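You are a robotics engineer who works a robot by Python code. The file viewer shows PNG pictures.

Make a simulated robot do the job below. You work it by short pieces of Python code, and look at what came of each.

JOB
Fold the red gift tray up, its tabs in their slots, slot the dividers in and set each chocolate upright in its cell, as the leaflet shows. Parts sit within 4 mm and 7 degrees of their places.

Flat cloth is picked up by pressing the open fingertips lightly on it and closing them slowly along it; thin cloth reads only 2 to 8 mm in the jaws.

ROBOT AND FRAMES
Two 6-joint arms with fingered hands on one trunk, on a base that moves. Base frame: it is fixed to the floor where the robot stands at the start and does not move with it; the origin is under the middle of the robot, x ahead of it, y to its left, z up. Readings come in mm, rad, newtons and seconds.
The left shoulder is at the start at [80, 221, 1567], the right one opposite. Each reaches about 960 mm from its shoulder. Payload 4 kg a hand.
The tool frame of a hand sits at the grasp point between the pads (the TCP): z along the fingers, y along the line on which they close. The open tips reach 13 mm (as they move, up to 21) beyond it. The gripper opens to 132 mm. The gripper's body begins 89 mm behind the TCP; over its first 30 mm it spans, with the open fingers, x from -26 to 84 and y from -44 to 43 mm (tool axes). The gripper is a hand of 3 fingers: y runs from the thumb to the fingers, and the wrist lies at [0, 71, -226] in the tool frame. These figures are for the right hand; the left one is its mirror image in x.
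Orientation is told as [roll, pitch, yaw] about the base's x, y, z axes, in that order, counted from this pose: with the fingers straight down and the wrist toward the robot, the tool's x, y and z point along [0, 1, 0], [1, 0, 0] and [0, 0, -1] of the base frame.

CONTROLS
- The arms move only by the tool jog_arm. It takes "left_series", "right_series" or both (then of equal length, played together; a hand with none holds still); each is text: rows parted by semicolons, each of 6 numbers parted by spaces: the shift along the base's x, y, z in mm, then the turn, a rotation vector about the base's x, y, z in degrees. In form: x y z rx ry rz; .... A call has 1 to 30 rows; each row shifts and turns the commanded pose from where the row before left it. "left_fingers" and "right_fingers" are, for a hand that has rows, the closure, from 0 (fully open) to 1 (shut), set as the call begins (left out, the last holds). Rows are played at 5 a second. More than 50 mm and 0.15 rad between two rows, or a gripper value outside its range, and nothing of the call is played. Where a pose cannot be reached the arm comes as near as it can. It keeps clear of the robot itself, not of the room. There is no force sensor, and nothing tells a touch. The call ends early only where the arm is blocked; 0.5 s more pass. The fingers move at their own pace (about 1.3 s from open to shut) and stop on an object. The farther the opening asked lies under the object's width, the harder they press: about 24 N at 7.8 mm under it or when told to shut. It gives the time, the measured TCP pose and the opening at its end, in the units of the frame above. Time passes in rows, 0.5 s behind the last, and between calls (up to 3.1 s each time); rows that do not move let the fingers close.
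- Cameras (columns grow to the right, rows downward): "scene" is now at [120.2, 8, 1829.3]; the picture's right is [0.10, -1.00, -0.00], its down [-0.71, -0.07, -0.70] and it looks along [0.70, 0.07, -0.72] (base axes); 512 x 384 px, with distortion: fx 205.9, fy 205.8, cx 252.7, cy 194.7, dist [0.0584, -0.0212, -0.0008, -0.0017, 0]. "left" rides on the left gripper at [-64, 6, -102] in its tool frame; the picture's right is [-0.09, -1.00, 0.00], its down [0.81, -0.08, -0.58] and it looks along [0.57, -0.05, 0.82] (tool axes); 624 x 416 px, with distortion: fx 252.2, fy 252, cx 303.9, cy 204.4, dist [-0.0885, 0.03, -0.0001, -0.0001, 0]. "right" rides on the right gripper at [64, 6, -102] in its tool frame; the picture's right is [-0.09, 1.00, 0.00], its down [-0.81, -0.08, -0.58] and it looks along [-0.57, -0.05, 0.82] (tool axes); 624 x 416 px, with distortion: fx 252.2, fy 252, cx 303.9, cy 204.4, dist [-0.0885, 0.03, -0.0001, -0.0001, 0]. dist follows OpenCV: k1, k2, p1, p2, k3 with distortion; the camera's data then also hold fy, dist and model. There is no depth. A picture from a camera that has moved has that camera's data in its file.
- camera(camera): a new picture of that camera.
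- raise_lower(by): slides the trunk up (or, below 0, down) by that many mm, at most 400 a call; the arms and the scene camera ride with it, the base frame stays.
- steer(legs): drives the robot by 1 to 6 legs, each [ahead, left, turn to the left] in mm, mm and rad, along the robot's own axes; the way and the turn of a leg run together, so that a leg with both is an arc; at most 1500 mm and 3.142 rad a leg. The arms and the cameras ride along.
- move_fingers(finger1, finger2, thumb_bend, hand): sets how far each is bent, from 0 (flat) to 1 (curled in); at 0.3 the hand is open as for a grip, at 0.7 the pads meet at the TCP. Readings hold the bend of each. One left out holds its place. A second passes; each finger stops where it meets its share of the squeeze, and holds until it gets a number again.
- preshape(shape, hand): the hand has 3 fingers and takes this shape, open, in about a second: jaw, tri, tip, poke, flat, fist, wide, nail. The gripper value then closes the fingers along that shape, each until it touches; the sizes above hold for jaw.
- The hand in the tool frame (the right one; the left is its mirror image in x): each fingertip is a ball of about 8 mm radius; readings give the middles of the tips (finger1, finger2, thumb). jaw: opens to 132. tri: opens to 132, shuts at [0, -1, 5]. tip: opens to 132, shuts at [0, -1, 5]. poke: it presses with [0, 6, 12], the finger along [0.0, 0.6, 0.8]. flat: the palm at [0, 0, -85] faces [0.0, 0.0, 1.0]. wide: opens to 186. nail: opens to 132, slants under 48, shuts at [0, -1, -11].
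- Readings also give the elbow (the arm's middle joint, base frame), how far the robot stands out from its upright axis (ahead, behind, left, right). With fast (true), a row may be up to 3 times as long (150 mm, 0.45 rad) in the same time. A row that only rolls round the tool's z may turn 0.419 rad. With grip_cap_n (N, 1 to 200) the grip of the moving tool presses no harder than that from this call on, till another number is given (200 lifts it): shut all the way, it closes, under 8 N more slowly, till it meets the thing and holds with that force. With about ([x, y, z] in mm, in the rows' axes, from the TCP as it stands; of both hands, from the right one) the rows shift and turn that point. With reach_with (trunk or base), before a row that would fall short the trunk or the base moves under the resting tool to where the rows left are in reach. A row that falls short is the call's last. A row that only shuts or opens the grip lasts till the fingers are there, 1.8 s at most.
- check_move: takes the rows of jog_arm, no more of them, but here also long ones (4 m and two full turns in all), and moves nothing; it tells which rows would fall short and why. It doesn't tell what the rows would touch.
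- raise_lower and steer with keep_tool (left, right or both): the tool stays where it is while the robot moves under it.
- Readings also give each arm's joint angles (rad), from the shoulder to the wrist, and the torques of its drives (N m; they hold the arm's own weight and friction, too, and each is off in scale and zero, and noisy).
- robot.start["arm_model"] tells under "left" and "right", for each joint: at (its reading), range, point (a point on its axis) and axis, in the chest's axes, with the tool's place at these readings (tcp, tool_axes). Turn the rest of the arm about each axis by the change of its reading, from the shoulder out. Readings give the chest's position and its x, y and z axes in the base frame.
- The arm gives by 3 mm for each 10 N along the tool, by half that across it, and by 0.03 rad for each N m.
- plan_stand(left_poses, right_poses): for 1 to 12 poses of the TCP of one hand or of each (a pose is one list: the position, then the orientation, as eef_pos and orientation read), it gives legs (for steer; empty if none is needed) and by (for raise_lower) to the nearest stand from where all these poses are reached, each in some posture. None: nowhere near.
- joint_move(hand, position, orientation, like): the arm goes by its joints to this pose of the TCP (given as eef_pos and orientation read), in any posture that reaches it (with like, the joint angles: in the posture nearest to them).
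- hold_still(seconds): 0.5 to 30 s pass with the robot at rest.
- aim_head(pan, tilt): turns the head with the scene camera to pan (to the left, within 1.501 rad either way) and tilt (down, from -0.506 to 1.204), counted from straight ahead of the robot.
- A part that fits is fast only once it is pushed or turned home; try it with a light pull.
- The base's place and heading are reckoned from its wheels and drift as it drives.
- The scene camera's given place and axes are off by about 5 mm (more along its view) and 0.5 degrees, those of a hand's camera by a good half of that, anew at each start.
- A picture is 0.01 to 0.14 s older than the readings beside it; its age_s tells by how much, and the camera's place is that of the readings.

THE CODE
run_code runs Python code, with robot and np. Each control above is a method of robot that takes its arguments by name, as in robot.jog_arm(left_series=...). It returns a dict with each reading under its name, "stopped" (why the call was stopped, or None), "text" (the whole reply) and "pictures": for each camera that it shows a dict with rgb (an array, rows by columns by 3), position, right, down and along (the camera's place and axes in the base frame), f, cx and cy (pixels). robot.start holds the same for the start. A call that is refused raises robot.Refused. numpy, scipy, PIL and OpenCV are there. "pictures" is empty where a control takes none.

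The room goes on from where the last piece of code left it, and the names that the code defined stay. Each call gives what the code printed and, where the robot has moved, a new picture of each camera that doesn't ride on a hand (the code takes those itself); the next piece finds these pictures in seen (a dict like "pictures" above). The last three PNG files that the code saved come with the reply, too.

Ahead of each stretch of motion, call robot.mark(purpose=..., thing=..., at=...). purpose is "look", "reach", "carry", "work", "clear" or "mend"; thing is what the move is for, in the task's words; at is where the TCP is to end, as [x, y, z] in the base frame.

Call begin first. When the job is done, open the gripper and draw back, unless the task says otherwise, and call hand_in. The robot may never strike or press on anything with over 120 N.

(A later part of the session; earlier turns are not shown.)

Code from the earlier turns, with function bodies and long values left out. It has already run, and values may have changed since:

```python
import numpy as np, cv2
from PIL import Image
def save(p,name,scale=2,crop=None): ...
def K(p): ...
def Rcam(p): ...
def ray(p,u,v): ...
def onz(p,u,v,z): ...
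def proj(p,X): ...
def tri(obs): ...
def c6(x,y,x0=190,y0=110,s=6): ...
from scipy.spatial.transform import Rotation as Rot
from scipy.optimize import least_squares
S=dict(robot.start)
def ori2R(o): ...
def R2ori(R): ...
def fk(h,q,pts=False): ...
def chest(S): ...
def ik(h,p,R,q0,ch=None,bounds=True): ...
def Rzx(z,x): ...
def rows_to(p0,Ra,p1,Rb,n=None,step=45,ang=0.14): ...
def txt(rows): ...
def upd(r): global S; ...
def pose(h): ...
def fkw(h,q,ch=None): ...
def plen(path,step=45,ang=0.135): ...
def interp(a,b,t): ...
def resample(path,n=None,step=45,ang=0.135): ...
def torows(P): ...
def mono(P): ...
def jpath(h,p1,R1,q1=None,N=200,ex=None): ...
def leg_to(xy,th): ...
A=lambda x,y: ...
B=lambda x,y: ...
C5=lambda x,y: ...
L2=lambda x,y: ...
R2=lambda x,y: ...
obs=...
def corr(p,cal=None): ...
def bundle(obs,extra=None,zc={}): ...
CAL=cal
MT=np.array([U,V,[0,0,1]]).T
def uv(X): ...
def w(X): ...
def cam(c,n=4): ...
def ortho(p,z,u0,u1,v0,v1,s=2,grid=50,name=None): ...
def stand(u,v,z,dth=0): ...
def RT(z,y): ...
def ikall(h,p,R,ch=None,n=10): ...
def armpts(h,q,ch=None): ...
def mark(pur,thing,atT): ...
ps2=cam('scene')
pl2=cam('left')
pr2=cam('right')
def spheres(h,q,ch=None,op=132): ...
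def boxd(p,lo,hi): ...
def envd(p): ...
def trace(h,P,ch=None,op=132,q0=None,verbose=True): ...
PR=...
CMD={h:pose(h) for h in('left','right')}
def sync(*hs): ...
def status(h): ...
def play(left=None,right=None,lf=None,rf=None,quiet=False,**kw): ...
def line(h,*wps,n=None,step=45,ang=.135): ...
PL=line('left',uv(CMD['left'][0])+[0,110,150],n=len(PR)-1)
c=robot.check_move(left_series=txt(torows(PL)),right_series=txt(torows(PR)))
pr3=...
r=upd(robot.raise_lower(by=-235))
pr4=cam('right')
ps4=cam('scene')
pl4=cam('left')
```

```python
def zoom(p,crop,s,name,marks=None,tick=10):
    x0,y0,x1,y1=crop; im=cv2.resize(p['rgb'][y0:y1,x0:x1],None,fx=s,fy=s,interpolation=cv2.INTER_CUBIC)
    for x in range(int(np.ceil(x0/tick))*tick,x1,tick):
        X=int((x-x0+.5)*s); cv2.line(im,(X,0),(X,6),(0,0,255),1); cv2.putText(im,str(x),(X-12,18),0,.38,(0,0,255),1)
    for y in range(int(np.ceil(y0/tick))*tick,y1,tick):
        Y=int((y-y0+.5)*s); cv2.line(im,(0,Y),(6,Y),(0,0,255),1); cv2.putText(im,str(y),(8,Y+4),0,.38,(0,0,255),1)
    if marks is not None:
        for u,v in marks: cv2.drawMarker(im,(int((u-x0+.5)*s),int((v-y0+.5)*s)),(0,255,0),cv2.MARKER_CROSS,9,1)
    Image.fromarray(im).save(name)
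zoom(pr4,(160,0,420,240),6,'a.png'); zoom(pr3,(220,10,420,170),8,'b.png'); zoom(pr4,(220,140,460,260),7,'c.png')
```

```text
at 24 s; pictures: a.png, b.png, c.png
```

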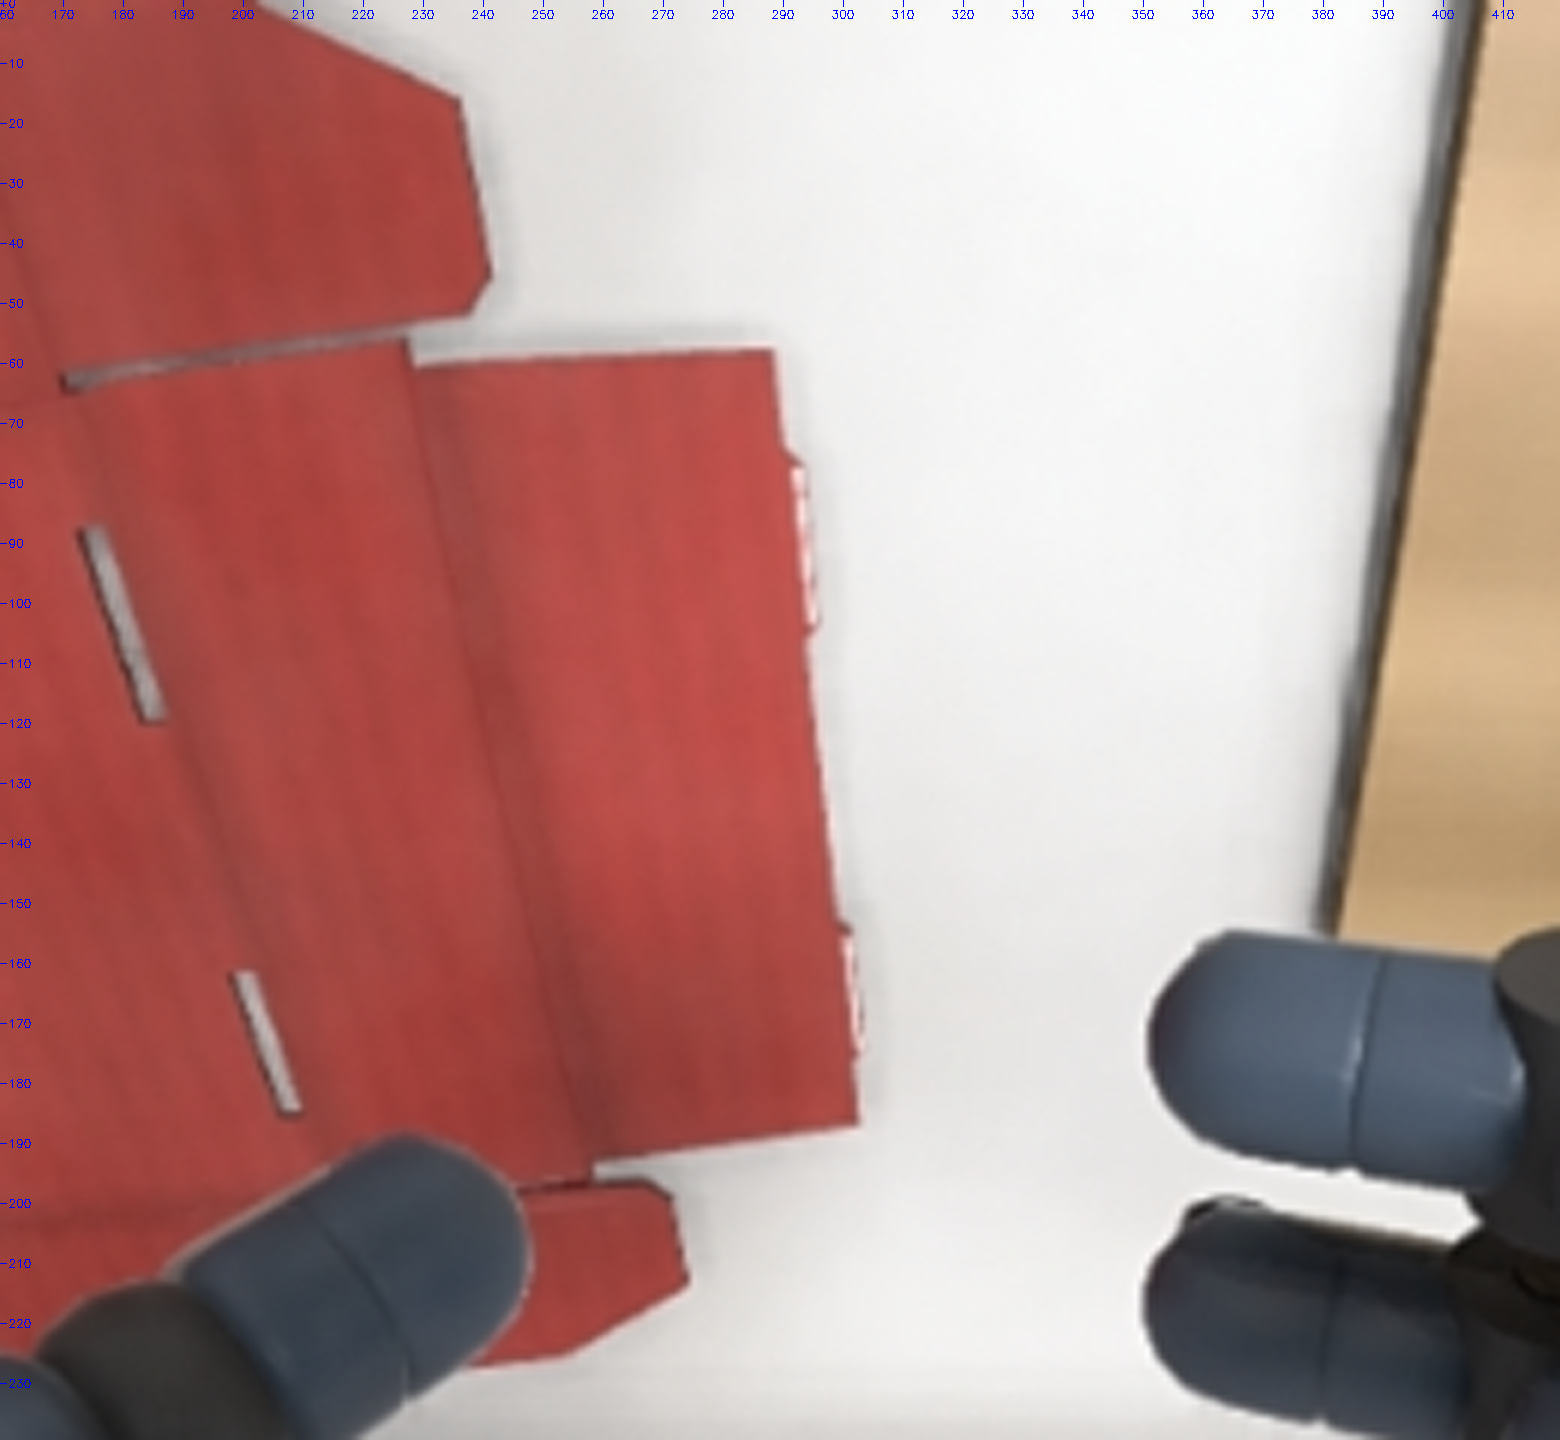

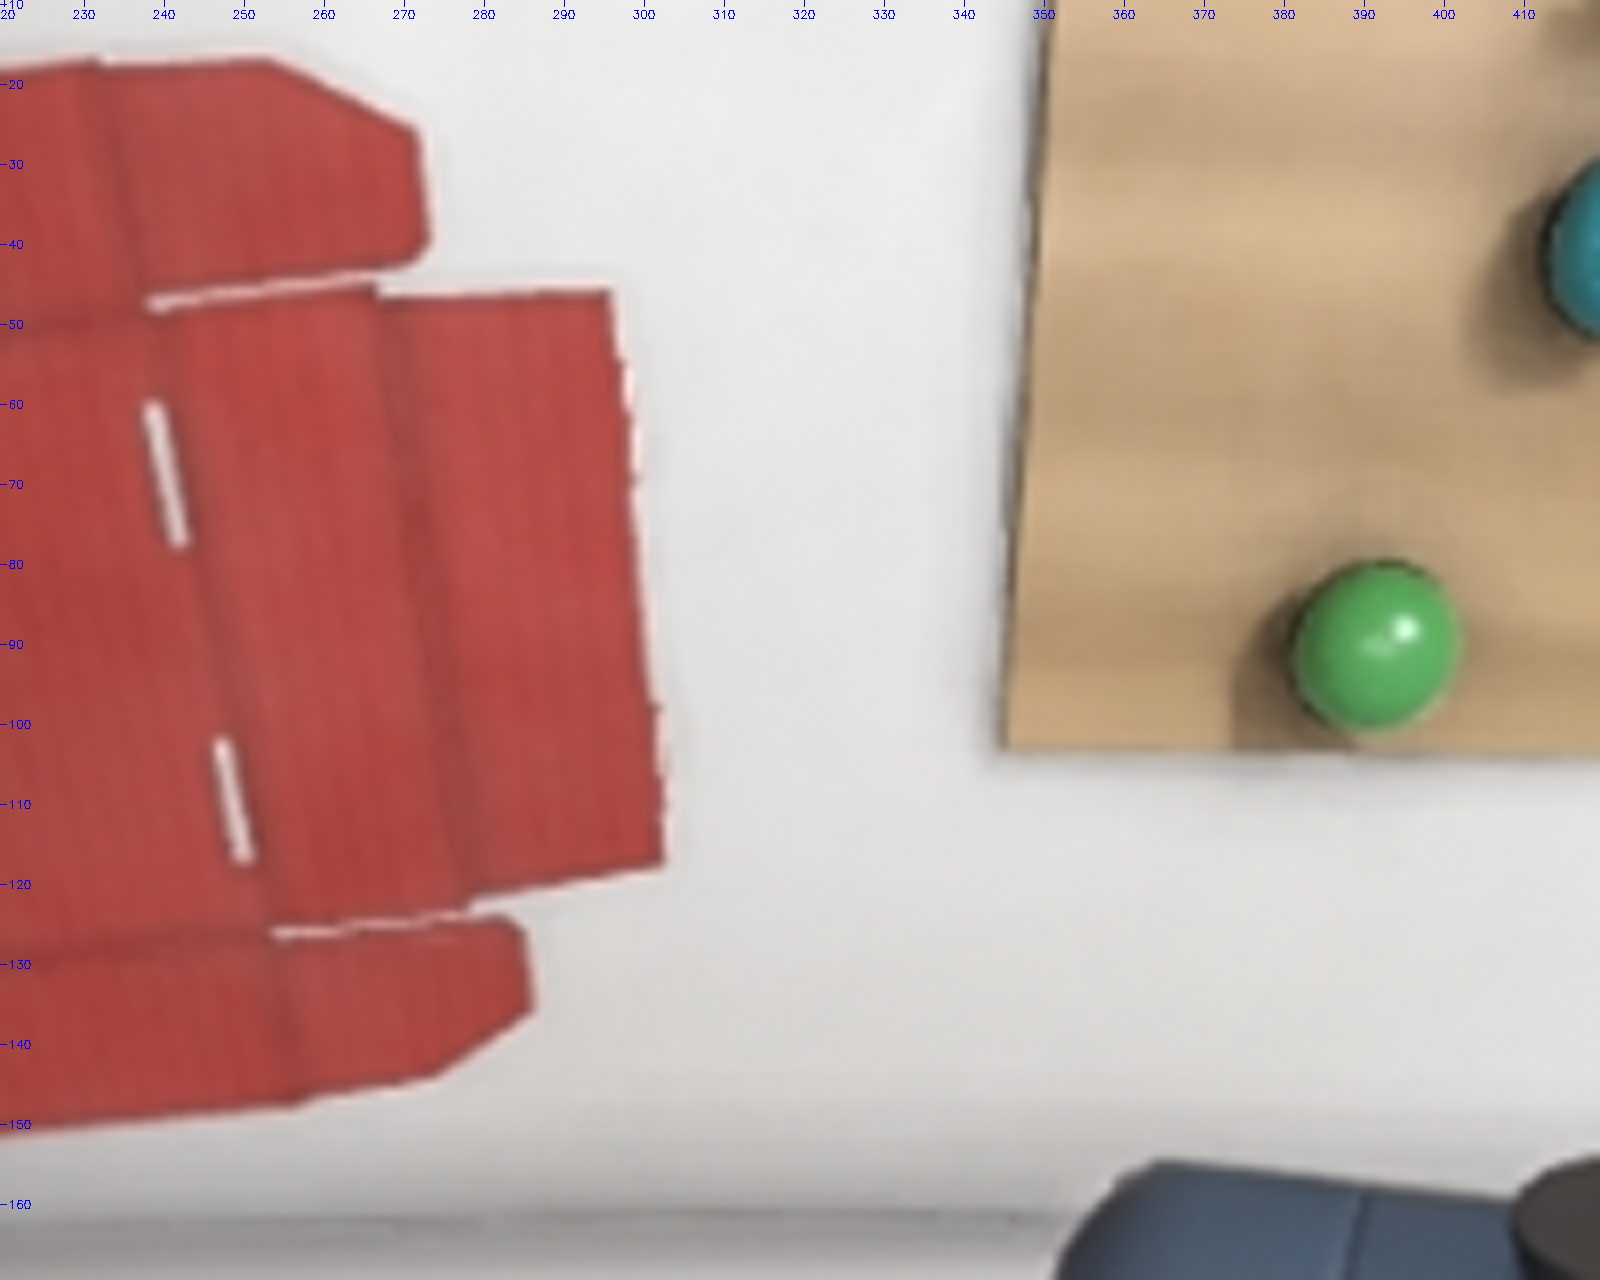

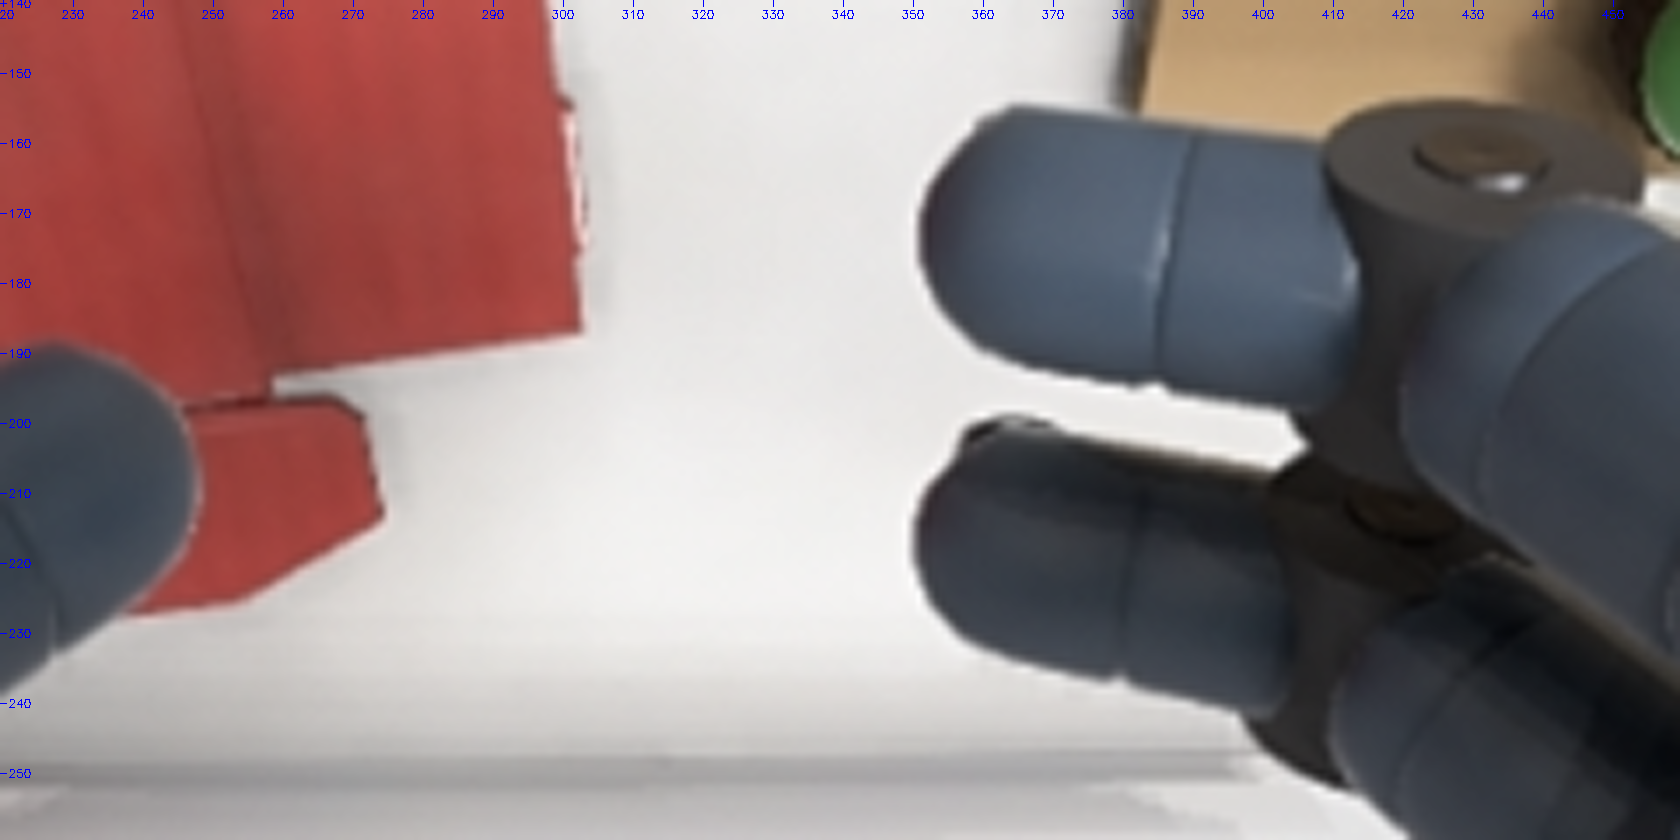

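```python
P4=lambda x,y:(pr4,*c6(x,y,160,0,6)); P3=lambda x,y:(pr3,*c6(x,y,220,10,8)); P2=lambda x,y:(pr2,*c6(x,y,360,170,8))
obs2=dict(fN=[P4(774,349),P3(611,290),P2(353,588)],fF=[P4(859,1124),P3(665,862),P2(183,264)],
 eN=[P4(460,98),P3(417,129),P2(568,677)],eF=[P4(690,1280),P3(536,1010),P2(268,182)],
 wN=[P4(407,337),P3(377,284)],wF=[P4(594,1165),P3(470,904),P2(342,238)],cN=[P4(413,367),P3(379,297),P2(568,571)],
 sl1=[P4(91,527),P3(153,401)],sl2=[P4(154,722),P3(180,548)],sl3=[P4(242,972),P3(221,737)],sl4=[P4(292,1114),P3(243,864)],
 gapN=[P4(62,383),P3(146,304)],
 bBR2=[P3(1003,750),(pr2,699/2-.25,424/2-.25)],
 green2=[P3(1378,645),(pr2,625/2-.25,431/2-.25),(pr4,953/2-.25,294/2-.25),(pl2,1062/2-.25,465/2-.25)],
 teal2=[(pr3,851/2-.25,80/2-.25),(pr2,580/2-.25,491/2-.25),(pr4,1150/2-.25,90/2-.25),(pl2,1080/2-.25,516/2-.25)],
 pink2=[(pl2,770/2-.25,609/2-.25),(pr2,135/2-.25,621/2-.25),(ps2,722/3-.33,787/3-.33)],
 gold2=[(pl2,808/2-.25,511/2-.25),(ps2,761/3-.33,740/3-.33)])
cal2,W2,s=bundle({**obs,**obs2},zc=[['gold','purple','green','teal','silver','green2','teal2','pink2','gold2'],['bBL','bBR','bFL','bBR2'],['s1L','s1R','s2L','s2R','lL','lR'],['lfTL','lfTR'],['sl1','sl2','sl3','sl4']])
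print(cal2,s.cost)
for k in W2: print(k,uv(W2[k]),np.round([np.linalg.norm(proj(corr(p,cal2),W2[k])[0]-[u,v]) for p,u,v in {**obs,**obs2}[k]],1))
```

```text
{'scene': array([-0.02,  0.78, -0.29, -0.5 ,  0.07,  0.1 ]), 'left': array([ 0.8 , -1.17, -1.59,  0.17, -0.07, -0.02]), 'right': array([ 3.18,  0.25,  2.04, -0.17,  0.21, -0.11])} 18.91224079148419
gold [151.42 378.26 841.01] [0.1 0.2 0.2]
purple [424.4  189.09 840.77] [0.2 0.5 0.3]
green [450.63 459.61 841.17] [0.1 0.1]
teal [413.54 390.4  841.19] [0.1 0. ]
silver [311.91  75.3  841.19] [0.1 0. ]
bBL [ 63.42 482.09 826.12] [0.2 0.4 0.4]
bBR [520.89 482.39 825.81] [0.2 0.1]
bFL [ 64.35  46.16 825.83] [0.2 0. ]
lfTL [ 591.24  292.28 1084.2 ] [0.1 0.  0.1]
lfTR [1009.33  290.71 1084.49] [0.2 0.1]
s1L [199.12 276.97 860.53] [0.2 0.1]
s1R [314.79 276.69 860.47] [0.3 0.1]
s2L [348.96 276.79 860.51] [0.1 0. ]
s2R [465.48 276.23 860.47] [0.3 0.1]
lL [244.05 346.44 860.57] [0.2 0.1 0.1]
lR [420.62 348.26 860.51] [0.3 0.1]
blank [593.65 509.25 819.78] [0.2 0.1]
fN [598.98 400.38 819.07] [0. 0. 0.]
fF [589.9  510.31 820.55] [0.2 0.3 0.3]
eN [634.04 373.63 818.27] [0.1 0.1 0.1]
eF [619.69 542.91 819.16] [0.3 0.2 0.3]
wN [643.17 397.95 821.68] [0.2 0.4]
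wF [633.57 519.44 817.99] [0.3 0.2 0.5]
cN [643.71 401.23 818.98] [0.2 0.4 0.5]
sl1 [688.99 418.34 819.93] [0.2 0.5]
sl2 [687.27 444.31 819.89] [0.1 0.2]
sl3 [683.65 482.46 819.97] [0.2 0.3]
sl4 [681.79 508.24 819.79] [0.2 0.4]
gapN [687.67 401.33 820.6 ] [0.1 0.4]
bBR2 [519.21 484.85 825.66] [0.2 0.7]
green2 [448.82 460.99 841.06] [0.1 0.2 0.2 0.2]
teal2 [411.25 390.28 842.02] [0.6 0.1 0.2 0.3]
pink2 [ 93.43 285.96 841.44] [0.3 0.1 0.2]
gold2 [147.73 377.56 841.19] [0.  0.1]
at 24 s; pictures: none, as the robot has not moved
```

```python
p,R=pose('right'); tips=np.array([p+R@np.array(t) for t in S['right_fingertips']])
Z={c:np.zeros(6) for c in CAL}
for cc in (Z,CAL,cal2): print(proj(corr(pr4,cc),tips).ravel())
def circ(pc,X,r=8,n=24):
    d=X-pc['position'];d/=np.linalg.norm(d);a=np.cross(d,[.3,.5,.8]);a/=np.linalg.norm(a);b=np.cross(d,a)
    return proj(pc,[X+r*(a*np.cos(t)+b*np.sin(t)) for t in np.linspace(0,2*np.pi,n,endpoint=False)])
zoom(pr4,(190,140,420,250),7,'c.png',np.vstack([circ(corr(pr4,cal2),t) for t in tips]))
zoom(pr4,(190,140,420,250),7,'b.png',np.vstack([circ(corr(pr4,Z),t) for t in tips]))
print(R.T@(pr4['position']-p), R.T@Rcam(pr4))
```

```text
[375.96 173.29 373.7  220.83 230.17 212.71]
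[374.79 170.28 372.44 218.73 226.85 210.31]
[368.5  171.4  366.85 219.98 220.5  211.41]
[ 61.53   5.95 -99.31] [[-0.09 -0.82 -0.57]
 [ 1.   -0.08 -0.05]
 [ 0.   -0.57  0.82]]
at 24 s; pictures: c.png, b.png
```

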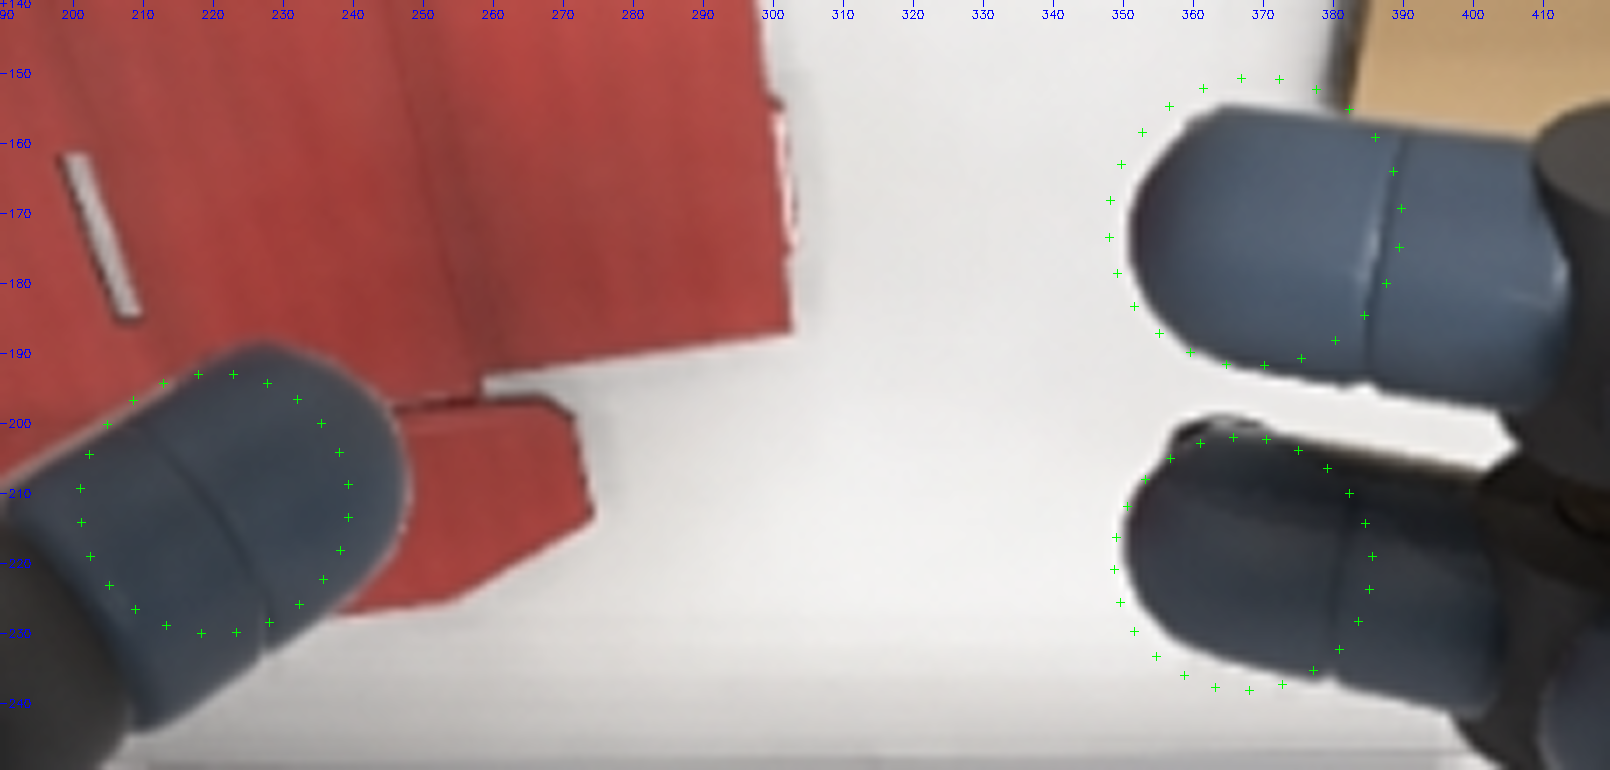

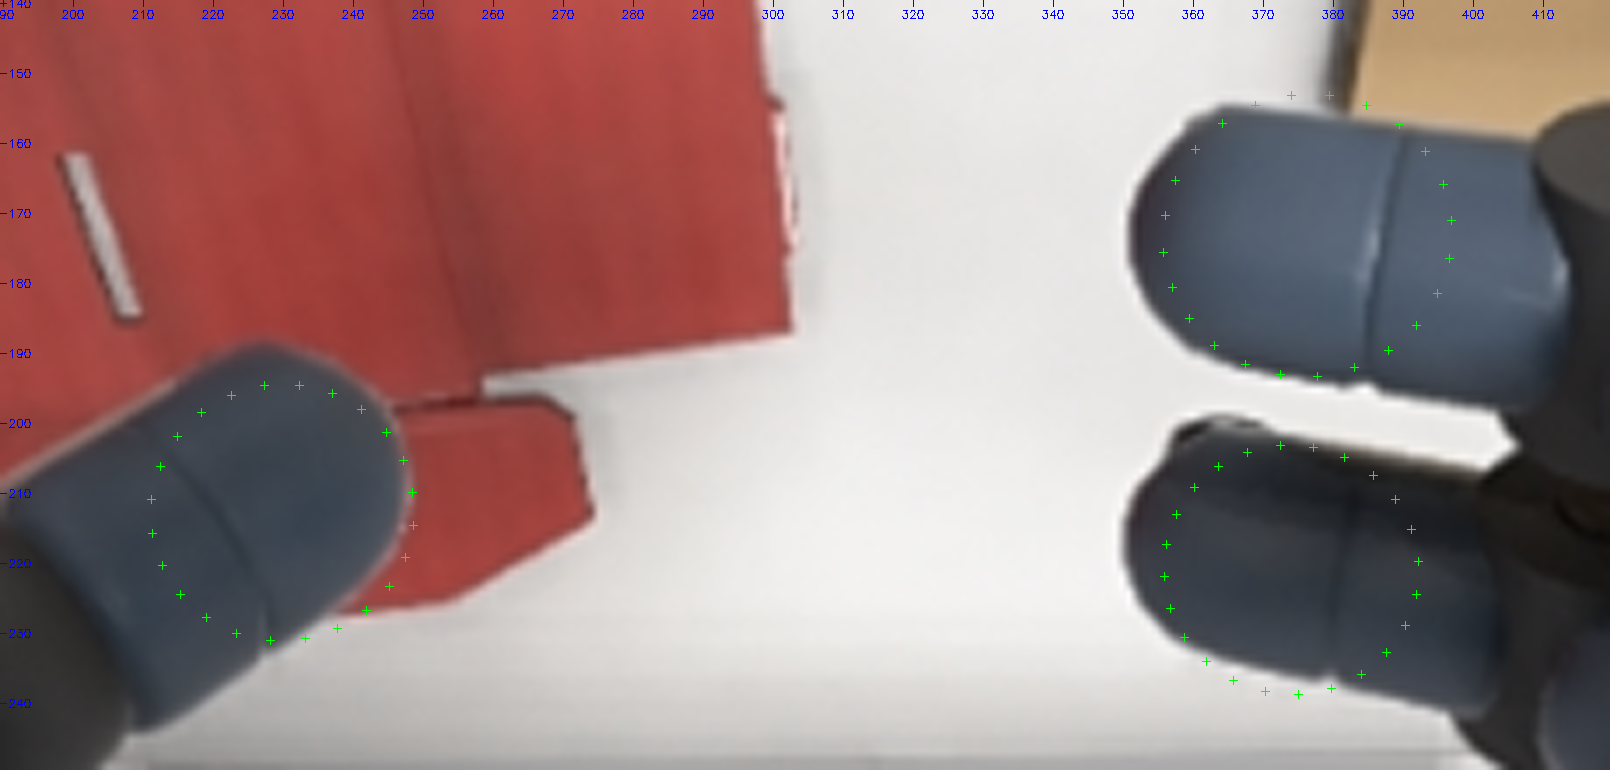

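```python
def cam(c,n=4):
    rs=[robot.camera(camera=c) for i in range(n)]; P=[r['pictures'][c] for r in rs]
    if 'left_eef_pos' in rs[-1]: upd(rs[-1])
    p=dict(P[-1]); p['rgb']=np.mean([q['rgb'].astype(float) for q in P],0).round().astype(np.uint8); p['cam']=c; p['S']=dict(S); return p
r=robot.camera(camera='right'); print(r.keys()); print(r['text'][:600])
print(S['right_eef_pos'],pr4['position'],r['pictures']['right']['position'])
for h,pp in(('right',pr4),('left',pl4)):
    p,R=pose(h); print(R.T@(pp['position']-p), fkw(h,S[h+'_joint angles'])[0]-p)
```

```text
dict_keys(['stopped', 'text', 'taken', 'pictures'])
taken
[1301.2, 99.5, 930.2] [1270.2   46.  1029.5] [1270.2   46.  1029.5]
[ 61.53   5.95 -99.31] [-1.04 -2.65  2.81]
[ -64.29    5.31 -100.36] [-2.36 -4.09  4.12]
at 24 s; pictures: none, as the robot has not moved
```

```python
CAL=cal2
a=np.radians(4.73); eu=np.array([np.cos(a),np.sin(a),0]); ev=np.array([-np.sin(a),np.cos(a),0])
RP=RT([0,0,-1],-eu)
P=line('right',([615,457,830],RP),step=30); trace('right',P,op=46)
mark('reach','red gift tray',[615,457,816])
r=play(right=P,rf=1-47.5/132)
pr5=cam('right');p,R=pose('right'); print(R.T@(pr5['position']-p), fkw('right',S['right_joint angles'])[0]-p)
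save(pr5,'r.png',2); ortho(pr5,819.5,540,720,390,540,7,10,name='a.png')
```

```text
right ikerr 0.0 maxdq 0.23 q6 -1.63 -1.29 q7 -1.9 -1.66 {'leaflet': (27, 'fore', 4), 'table': (-8, 'finger', 4), 'cab': (510, 'upper', 0), 'wall': (85, 'fore', 4), 'div': (122, 'finger', 1)}
right T [614.54 460.95 827.9 ] err [-0.46  3.95 -2.1 ] rerr [ 0.01 -0.11 -0.15] z [ 0.  0. -1.] y [-1.   -0.08 -0.  ] w 47.6 bend [0.59, 0.59, 0.48] q [ 0.18  1.01  0.    0.41 -0.7  -1.3  -1.66]
   tips tool [[11.7, 31.8, -11.1], [-11.8, 32.9, -11.2], [-0.9, -32.3, -11.8]] table [[583.8, 446.7, 838.9], [580.8, 470.1, 839.0], [646.6, 464.4, 839.8]]
[  63.26    6.15 -100.61] [-0.51 -4.86  3.53]
at 26 s; pictures: scene, r.png, a.png
```

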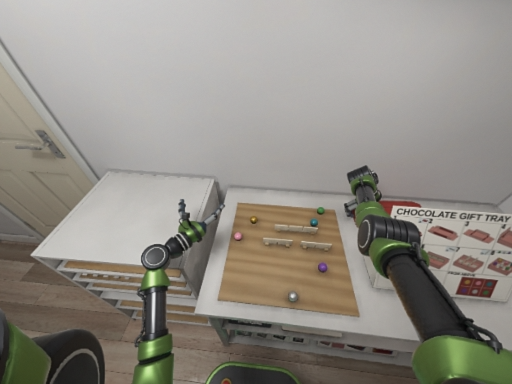

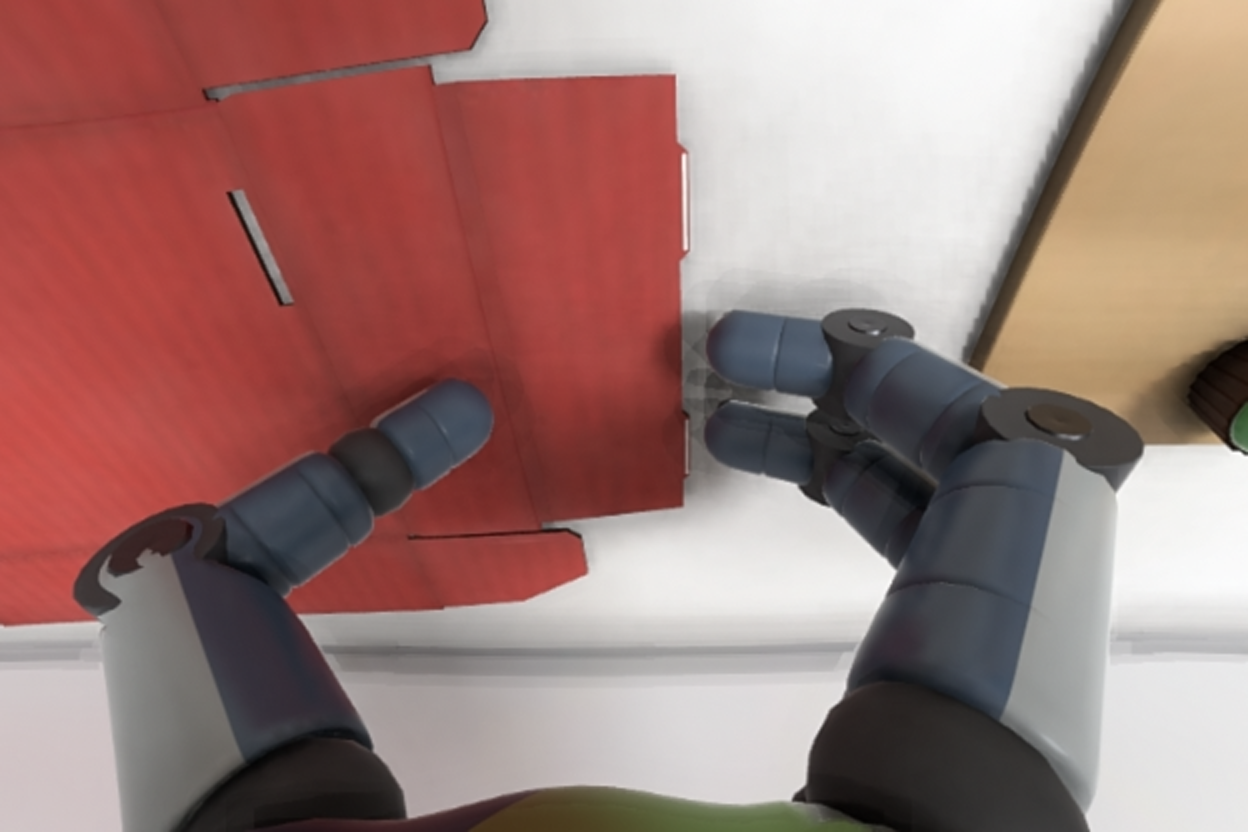

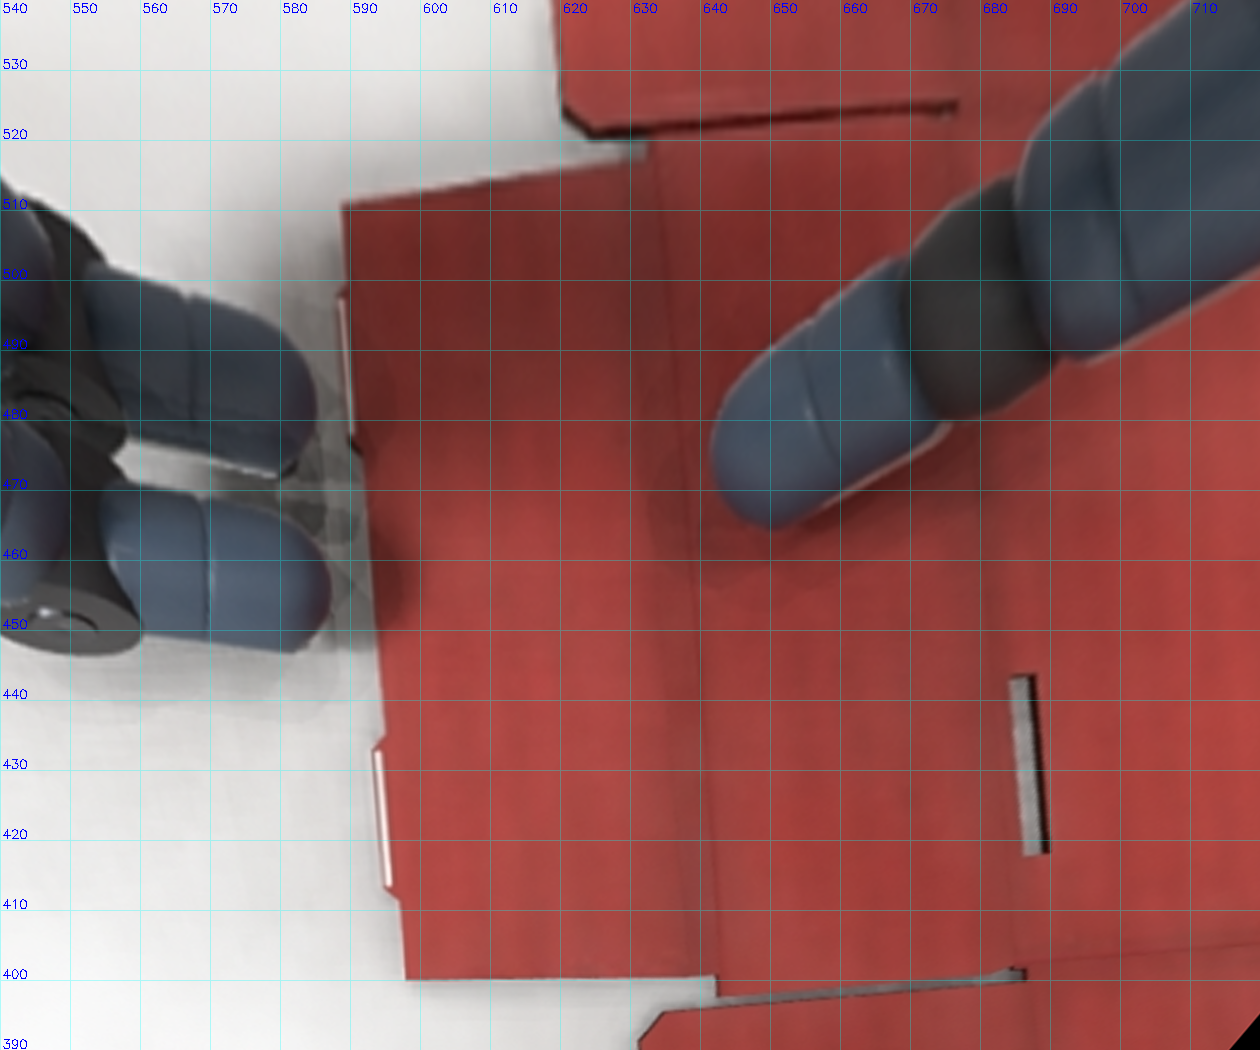

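```python
def gray(p,ch=1): return p['rgb'][:,:,ch].astype(np.float32)
def track(pa,pb,uvs,z,win=9,search=12):
    # match patches lying on the plane z from picture a in picture b; returns 3D points (from a) and pixels in b
    A_=corr(pa);B_=corr(pb);out=[]
    for u,v in uvs:
        X=onz(A_,u,v,z); ub,vb=proj(B_,X)[0]
        src=np.float32([[ub+dx,vb+dy] for dx,dy in((-9,-9),(9,-9),(9,9),(-9,9))]); dst=np.float32([proj(A_,onz(B_,a,b,z))[0] for a,b in src])
        s=6; T=np.array([[1/s,0,ub-win],[0,1/s,vb-win],[0,0,1]]); H=cv2.getPerspectiveTransform(src,dst)
        t=cv2.warpPerspective(gray(pa),H@T,(2*win*s+1,)*2,flags=cv2.INTER_CUBIC|cv2.WARP_INVERSE_MAP)
        T2=np.array([[1/s,0,ub-win-search],[0,1/s,vb-win-search],[0,0,1]])
        im=cv2.warpPerspective(gray(pb),T2,(2*(win+search)*s+1,)*2,flags=cv2.INTER_CUBIC|cv2.WARP_INVERSE_MAP)
        m=cv2.matchTemplate(im,t,cv2.TM_CCOEFF_NORMED);_,sc,_,l=cv2.minMaxLoc(m)
        out.append((X,ub-search+l[0]/s,vb-search+l[1]/s,sc))
    return out
def camshift(pa,pb,uvs,z,**k):
    T=[t for t in track(pa,pb,uvs,z,**k) if t[3]>.85]; B_=corr(pb)
    def f(x):
        q=dict(B_);q['position']=B_['position']+x; return np.concatenate([proj(q,X)[0]-[u,v] for X,u,v,s in T])
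    s=least_squares(f,np.zeros(3)); return uv(B_['position']+s.x)-uv(corr(pa)['position']),len(T),np.abs(s.fun).max()
F5=[(337,37),(217,38),(104,48),(118,96),(143,151),(341,253),(292,286),(205,268),(341,74),(341,128)]
p0=uv(CMD['right'][0])
r=play(right=line('right',p0+[0,-3,-12.5],n=3))
pr6=cam('right'); print(camshift(pr5,pr6,F5,819.5), uv(pr6['position'])-uv(pr5['position']), S['right_joint torques'])
save(pr6,'r.png',2); zoom(pr6,(190,130,430,260),6,'c.png')
```

```text
right T [616.96 458.85 820.6 ] err [1.96 4.85 3.1 ] rerr [ 0.23 -0.73 -0.15] z [ 0.01  0.   -1.  ] y [-1.   -0.08 -0.01] w 48.0 bend [0.59, 0.59, 0.48] q [ 0.18  1.02  0.    0.36 -0.72 -1.26 -1.63]
   tips tool [[11.7, 31.8, -11.1], [-11.8, 32.9, -11.2], [0.2, -32.1, -13.1]] table [[586.1, 444.6, 831.3], [583.1, 467.9, 831.4], [648.8, 461.2, 834.1]]
(array([ 0.02, -2.3 , -8.48]), 10, np.float64(0.501204030398867)) [-0.37 -2.84 -7.7 ] [-1.28, 17.43, -0.68, 1.57, 0.15, -0.08, -0.03]
at 27 s; pictures: scene, r.png, c.png
```

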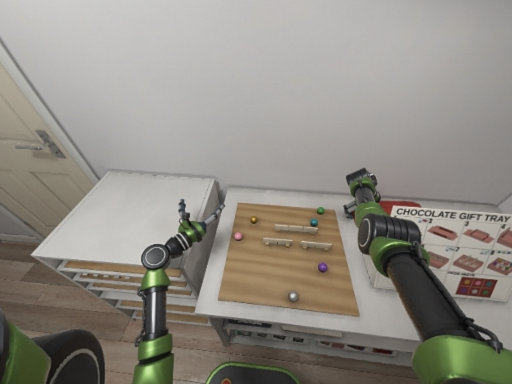

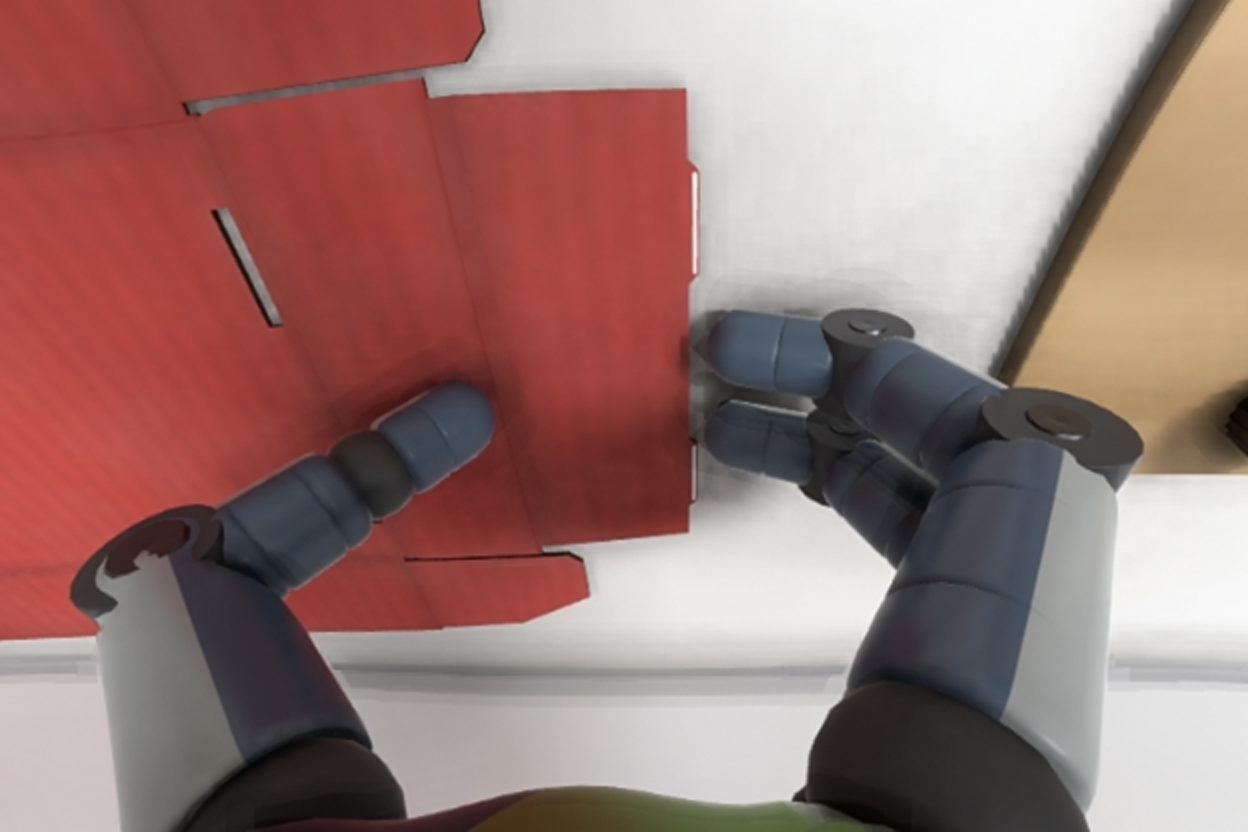

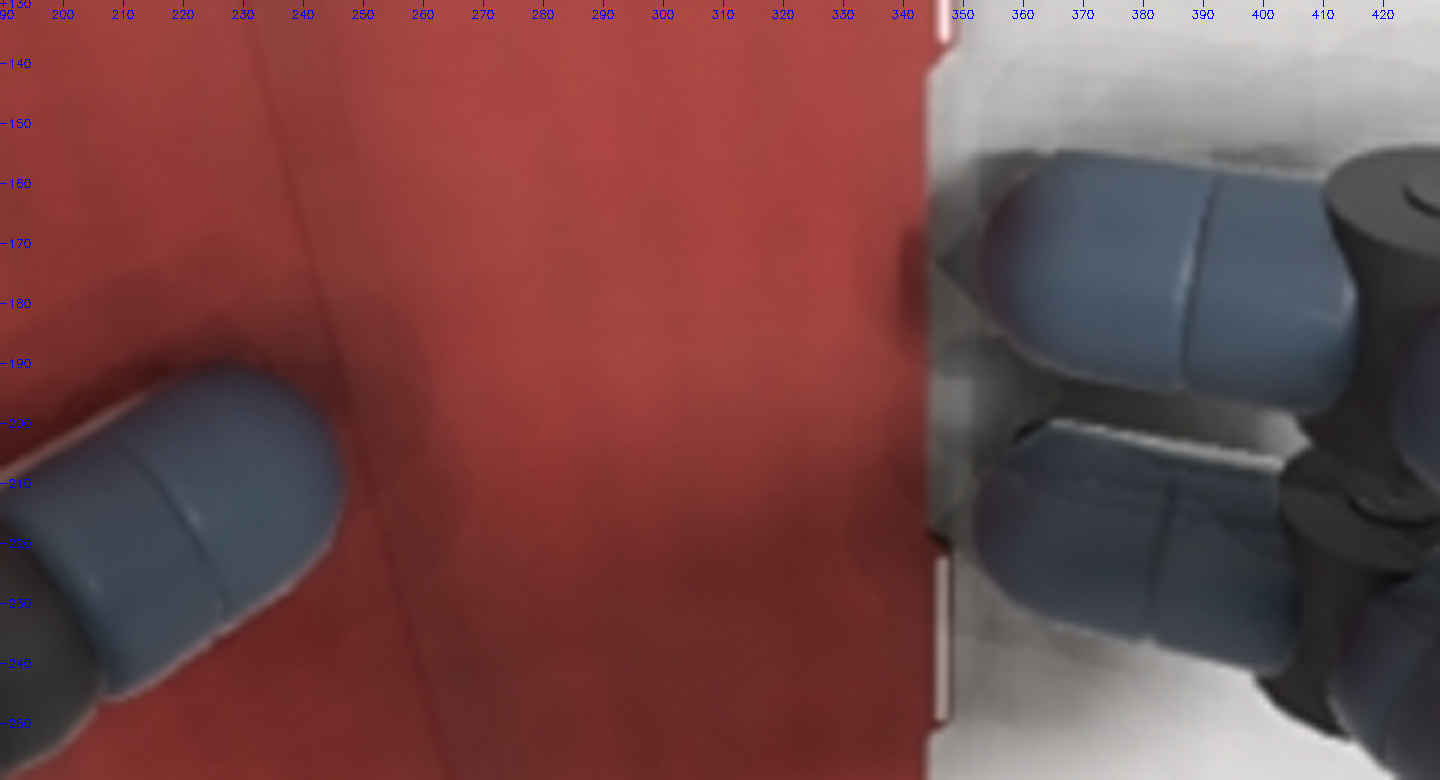

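```python
def rotabout(ps_,axisT,deg,cT):
    p,R=ps_; Q=Rot.from_rotvec(MT@np.array(axisT,float)/np.linalg.norm(axisT)*np.radians(deg)).as_matrix(); c=w(cT); return c+Q@(p-c),Q@R
p,R=rotabout(CMD['right'],ev,-3.0,uv(CMD['right'][0])+32*eu+[0,0,3])
print(uv(p),(MT.T@R)[:,1])
mark('work','red gift tray',uv(p)+[0,-1.5,1.5])
r=play(right=line('right',(uv(p)+[0,-1.5,1.5],R),n=2))
pr7=cam('right'); print(uv(pr7['position'])-uv(pr6['position']), S['right_joint torques'])
save(pr7,'r.png',2); zoom(pr7,(190,130,430,260),6,'c.png')
```

```text
[615.2  454.02 815.83] [-1.   -0.08 -0.05]
right T [614.95 456.49 818.2 ] err [-0.25  3.97  0.87] rerr [ 0.14 -0.26  0.08] z [ 0.06  0.01 -1.  ] y [-0.99 -0.08 -0.06] w 47.9 bend [0.6, 0.59, 0.48] q [ 0.16  0.97  0.    0.45 -0.76 -1.3  -1.64]
   tips tool [[11.9, 30.4, -11.1], [-12.3, 30.9, -11.3], [0.2, -32.7, -11.5]] table [[585.1, 442.0, 827.5], [582.5, 466.1, 827.7], [646.8, 458.9, 831.5]]
[-5.34 -0.67 -1.2 ] [0.55, 14.68, -1.0, 1.54, -0.29, -0.74, -0.25]
at 28 s; pictures: scene, r.png, c.png
```

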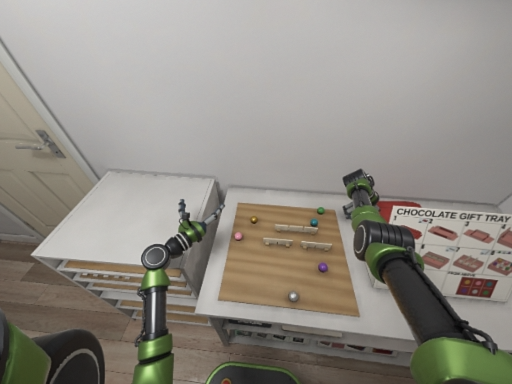

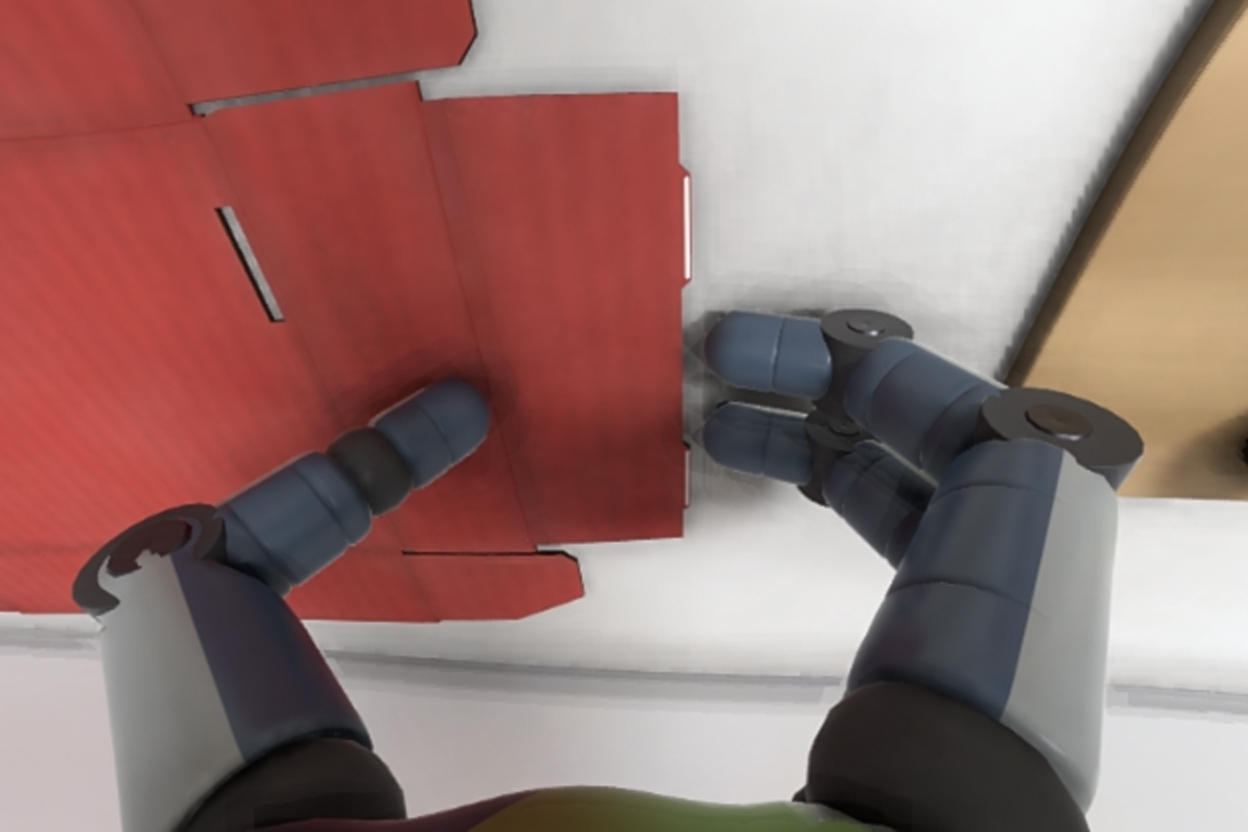

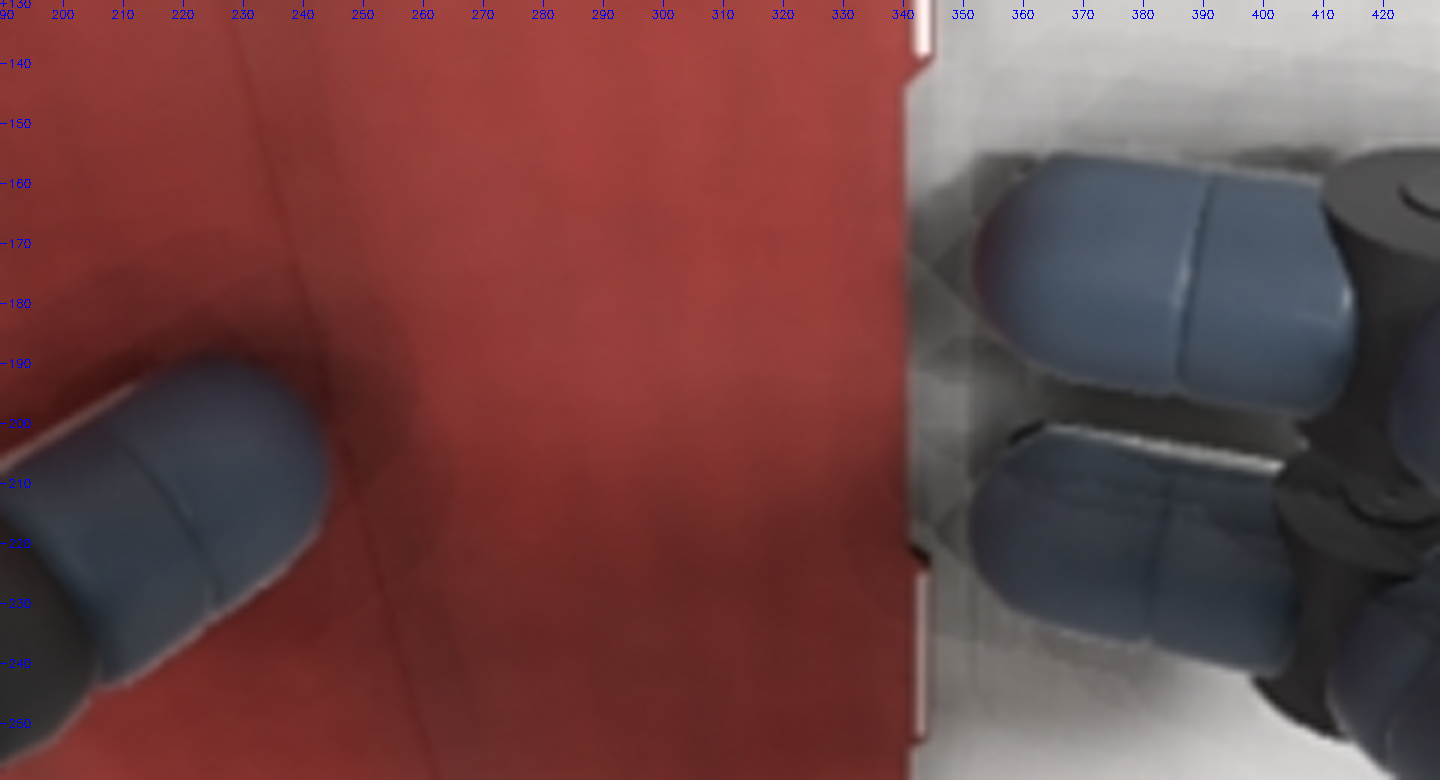

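```python
p0=uv(CMD['right'][0])
r=play(right=line('right',p0+6*eu,n=1),rf=1-36/132,grip_cap_n=7)
pr8=cam('right'); print(S['right_joint torques'])
save(pr8,'r.png',2)
```

```text
right T [617.97 455.99 817.3 ] err [-3.21  2.98 -0.03] rerr [ 0.   -0.04  0.02] z [ 0.05  0.   -1.  ] y [-1.   -0.08 -0.05] w 39.7 bend [0.62, 0.62, 0.48] q [ 0.17  0.98  0.    0.43 -0.76 -1.29 -1.64]
   tips tool [[11.9, 27.8, -11.5], [-11.5, 27.5, -11.0], [0.2, -26.8, -12.9]] table [[590.7, 441.8, 827.3], [589.1, 465.1, 826.8], [644.0, 457.9, 831.6]]
[1.57, 18.75, -0.02, 1.63, -0.74, -0.12, -0.22]
at 28 s; pictures: scene, r.png
```

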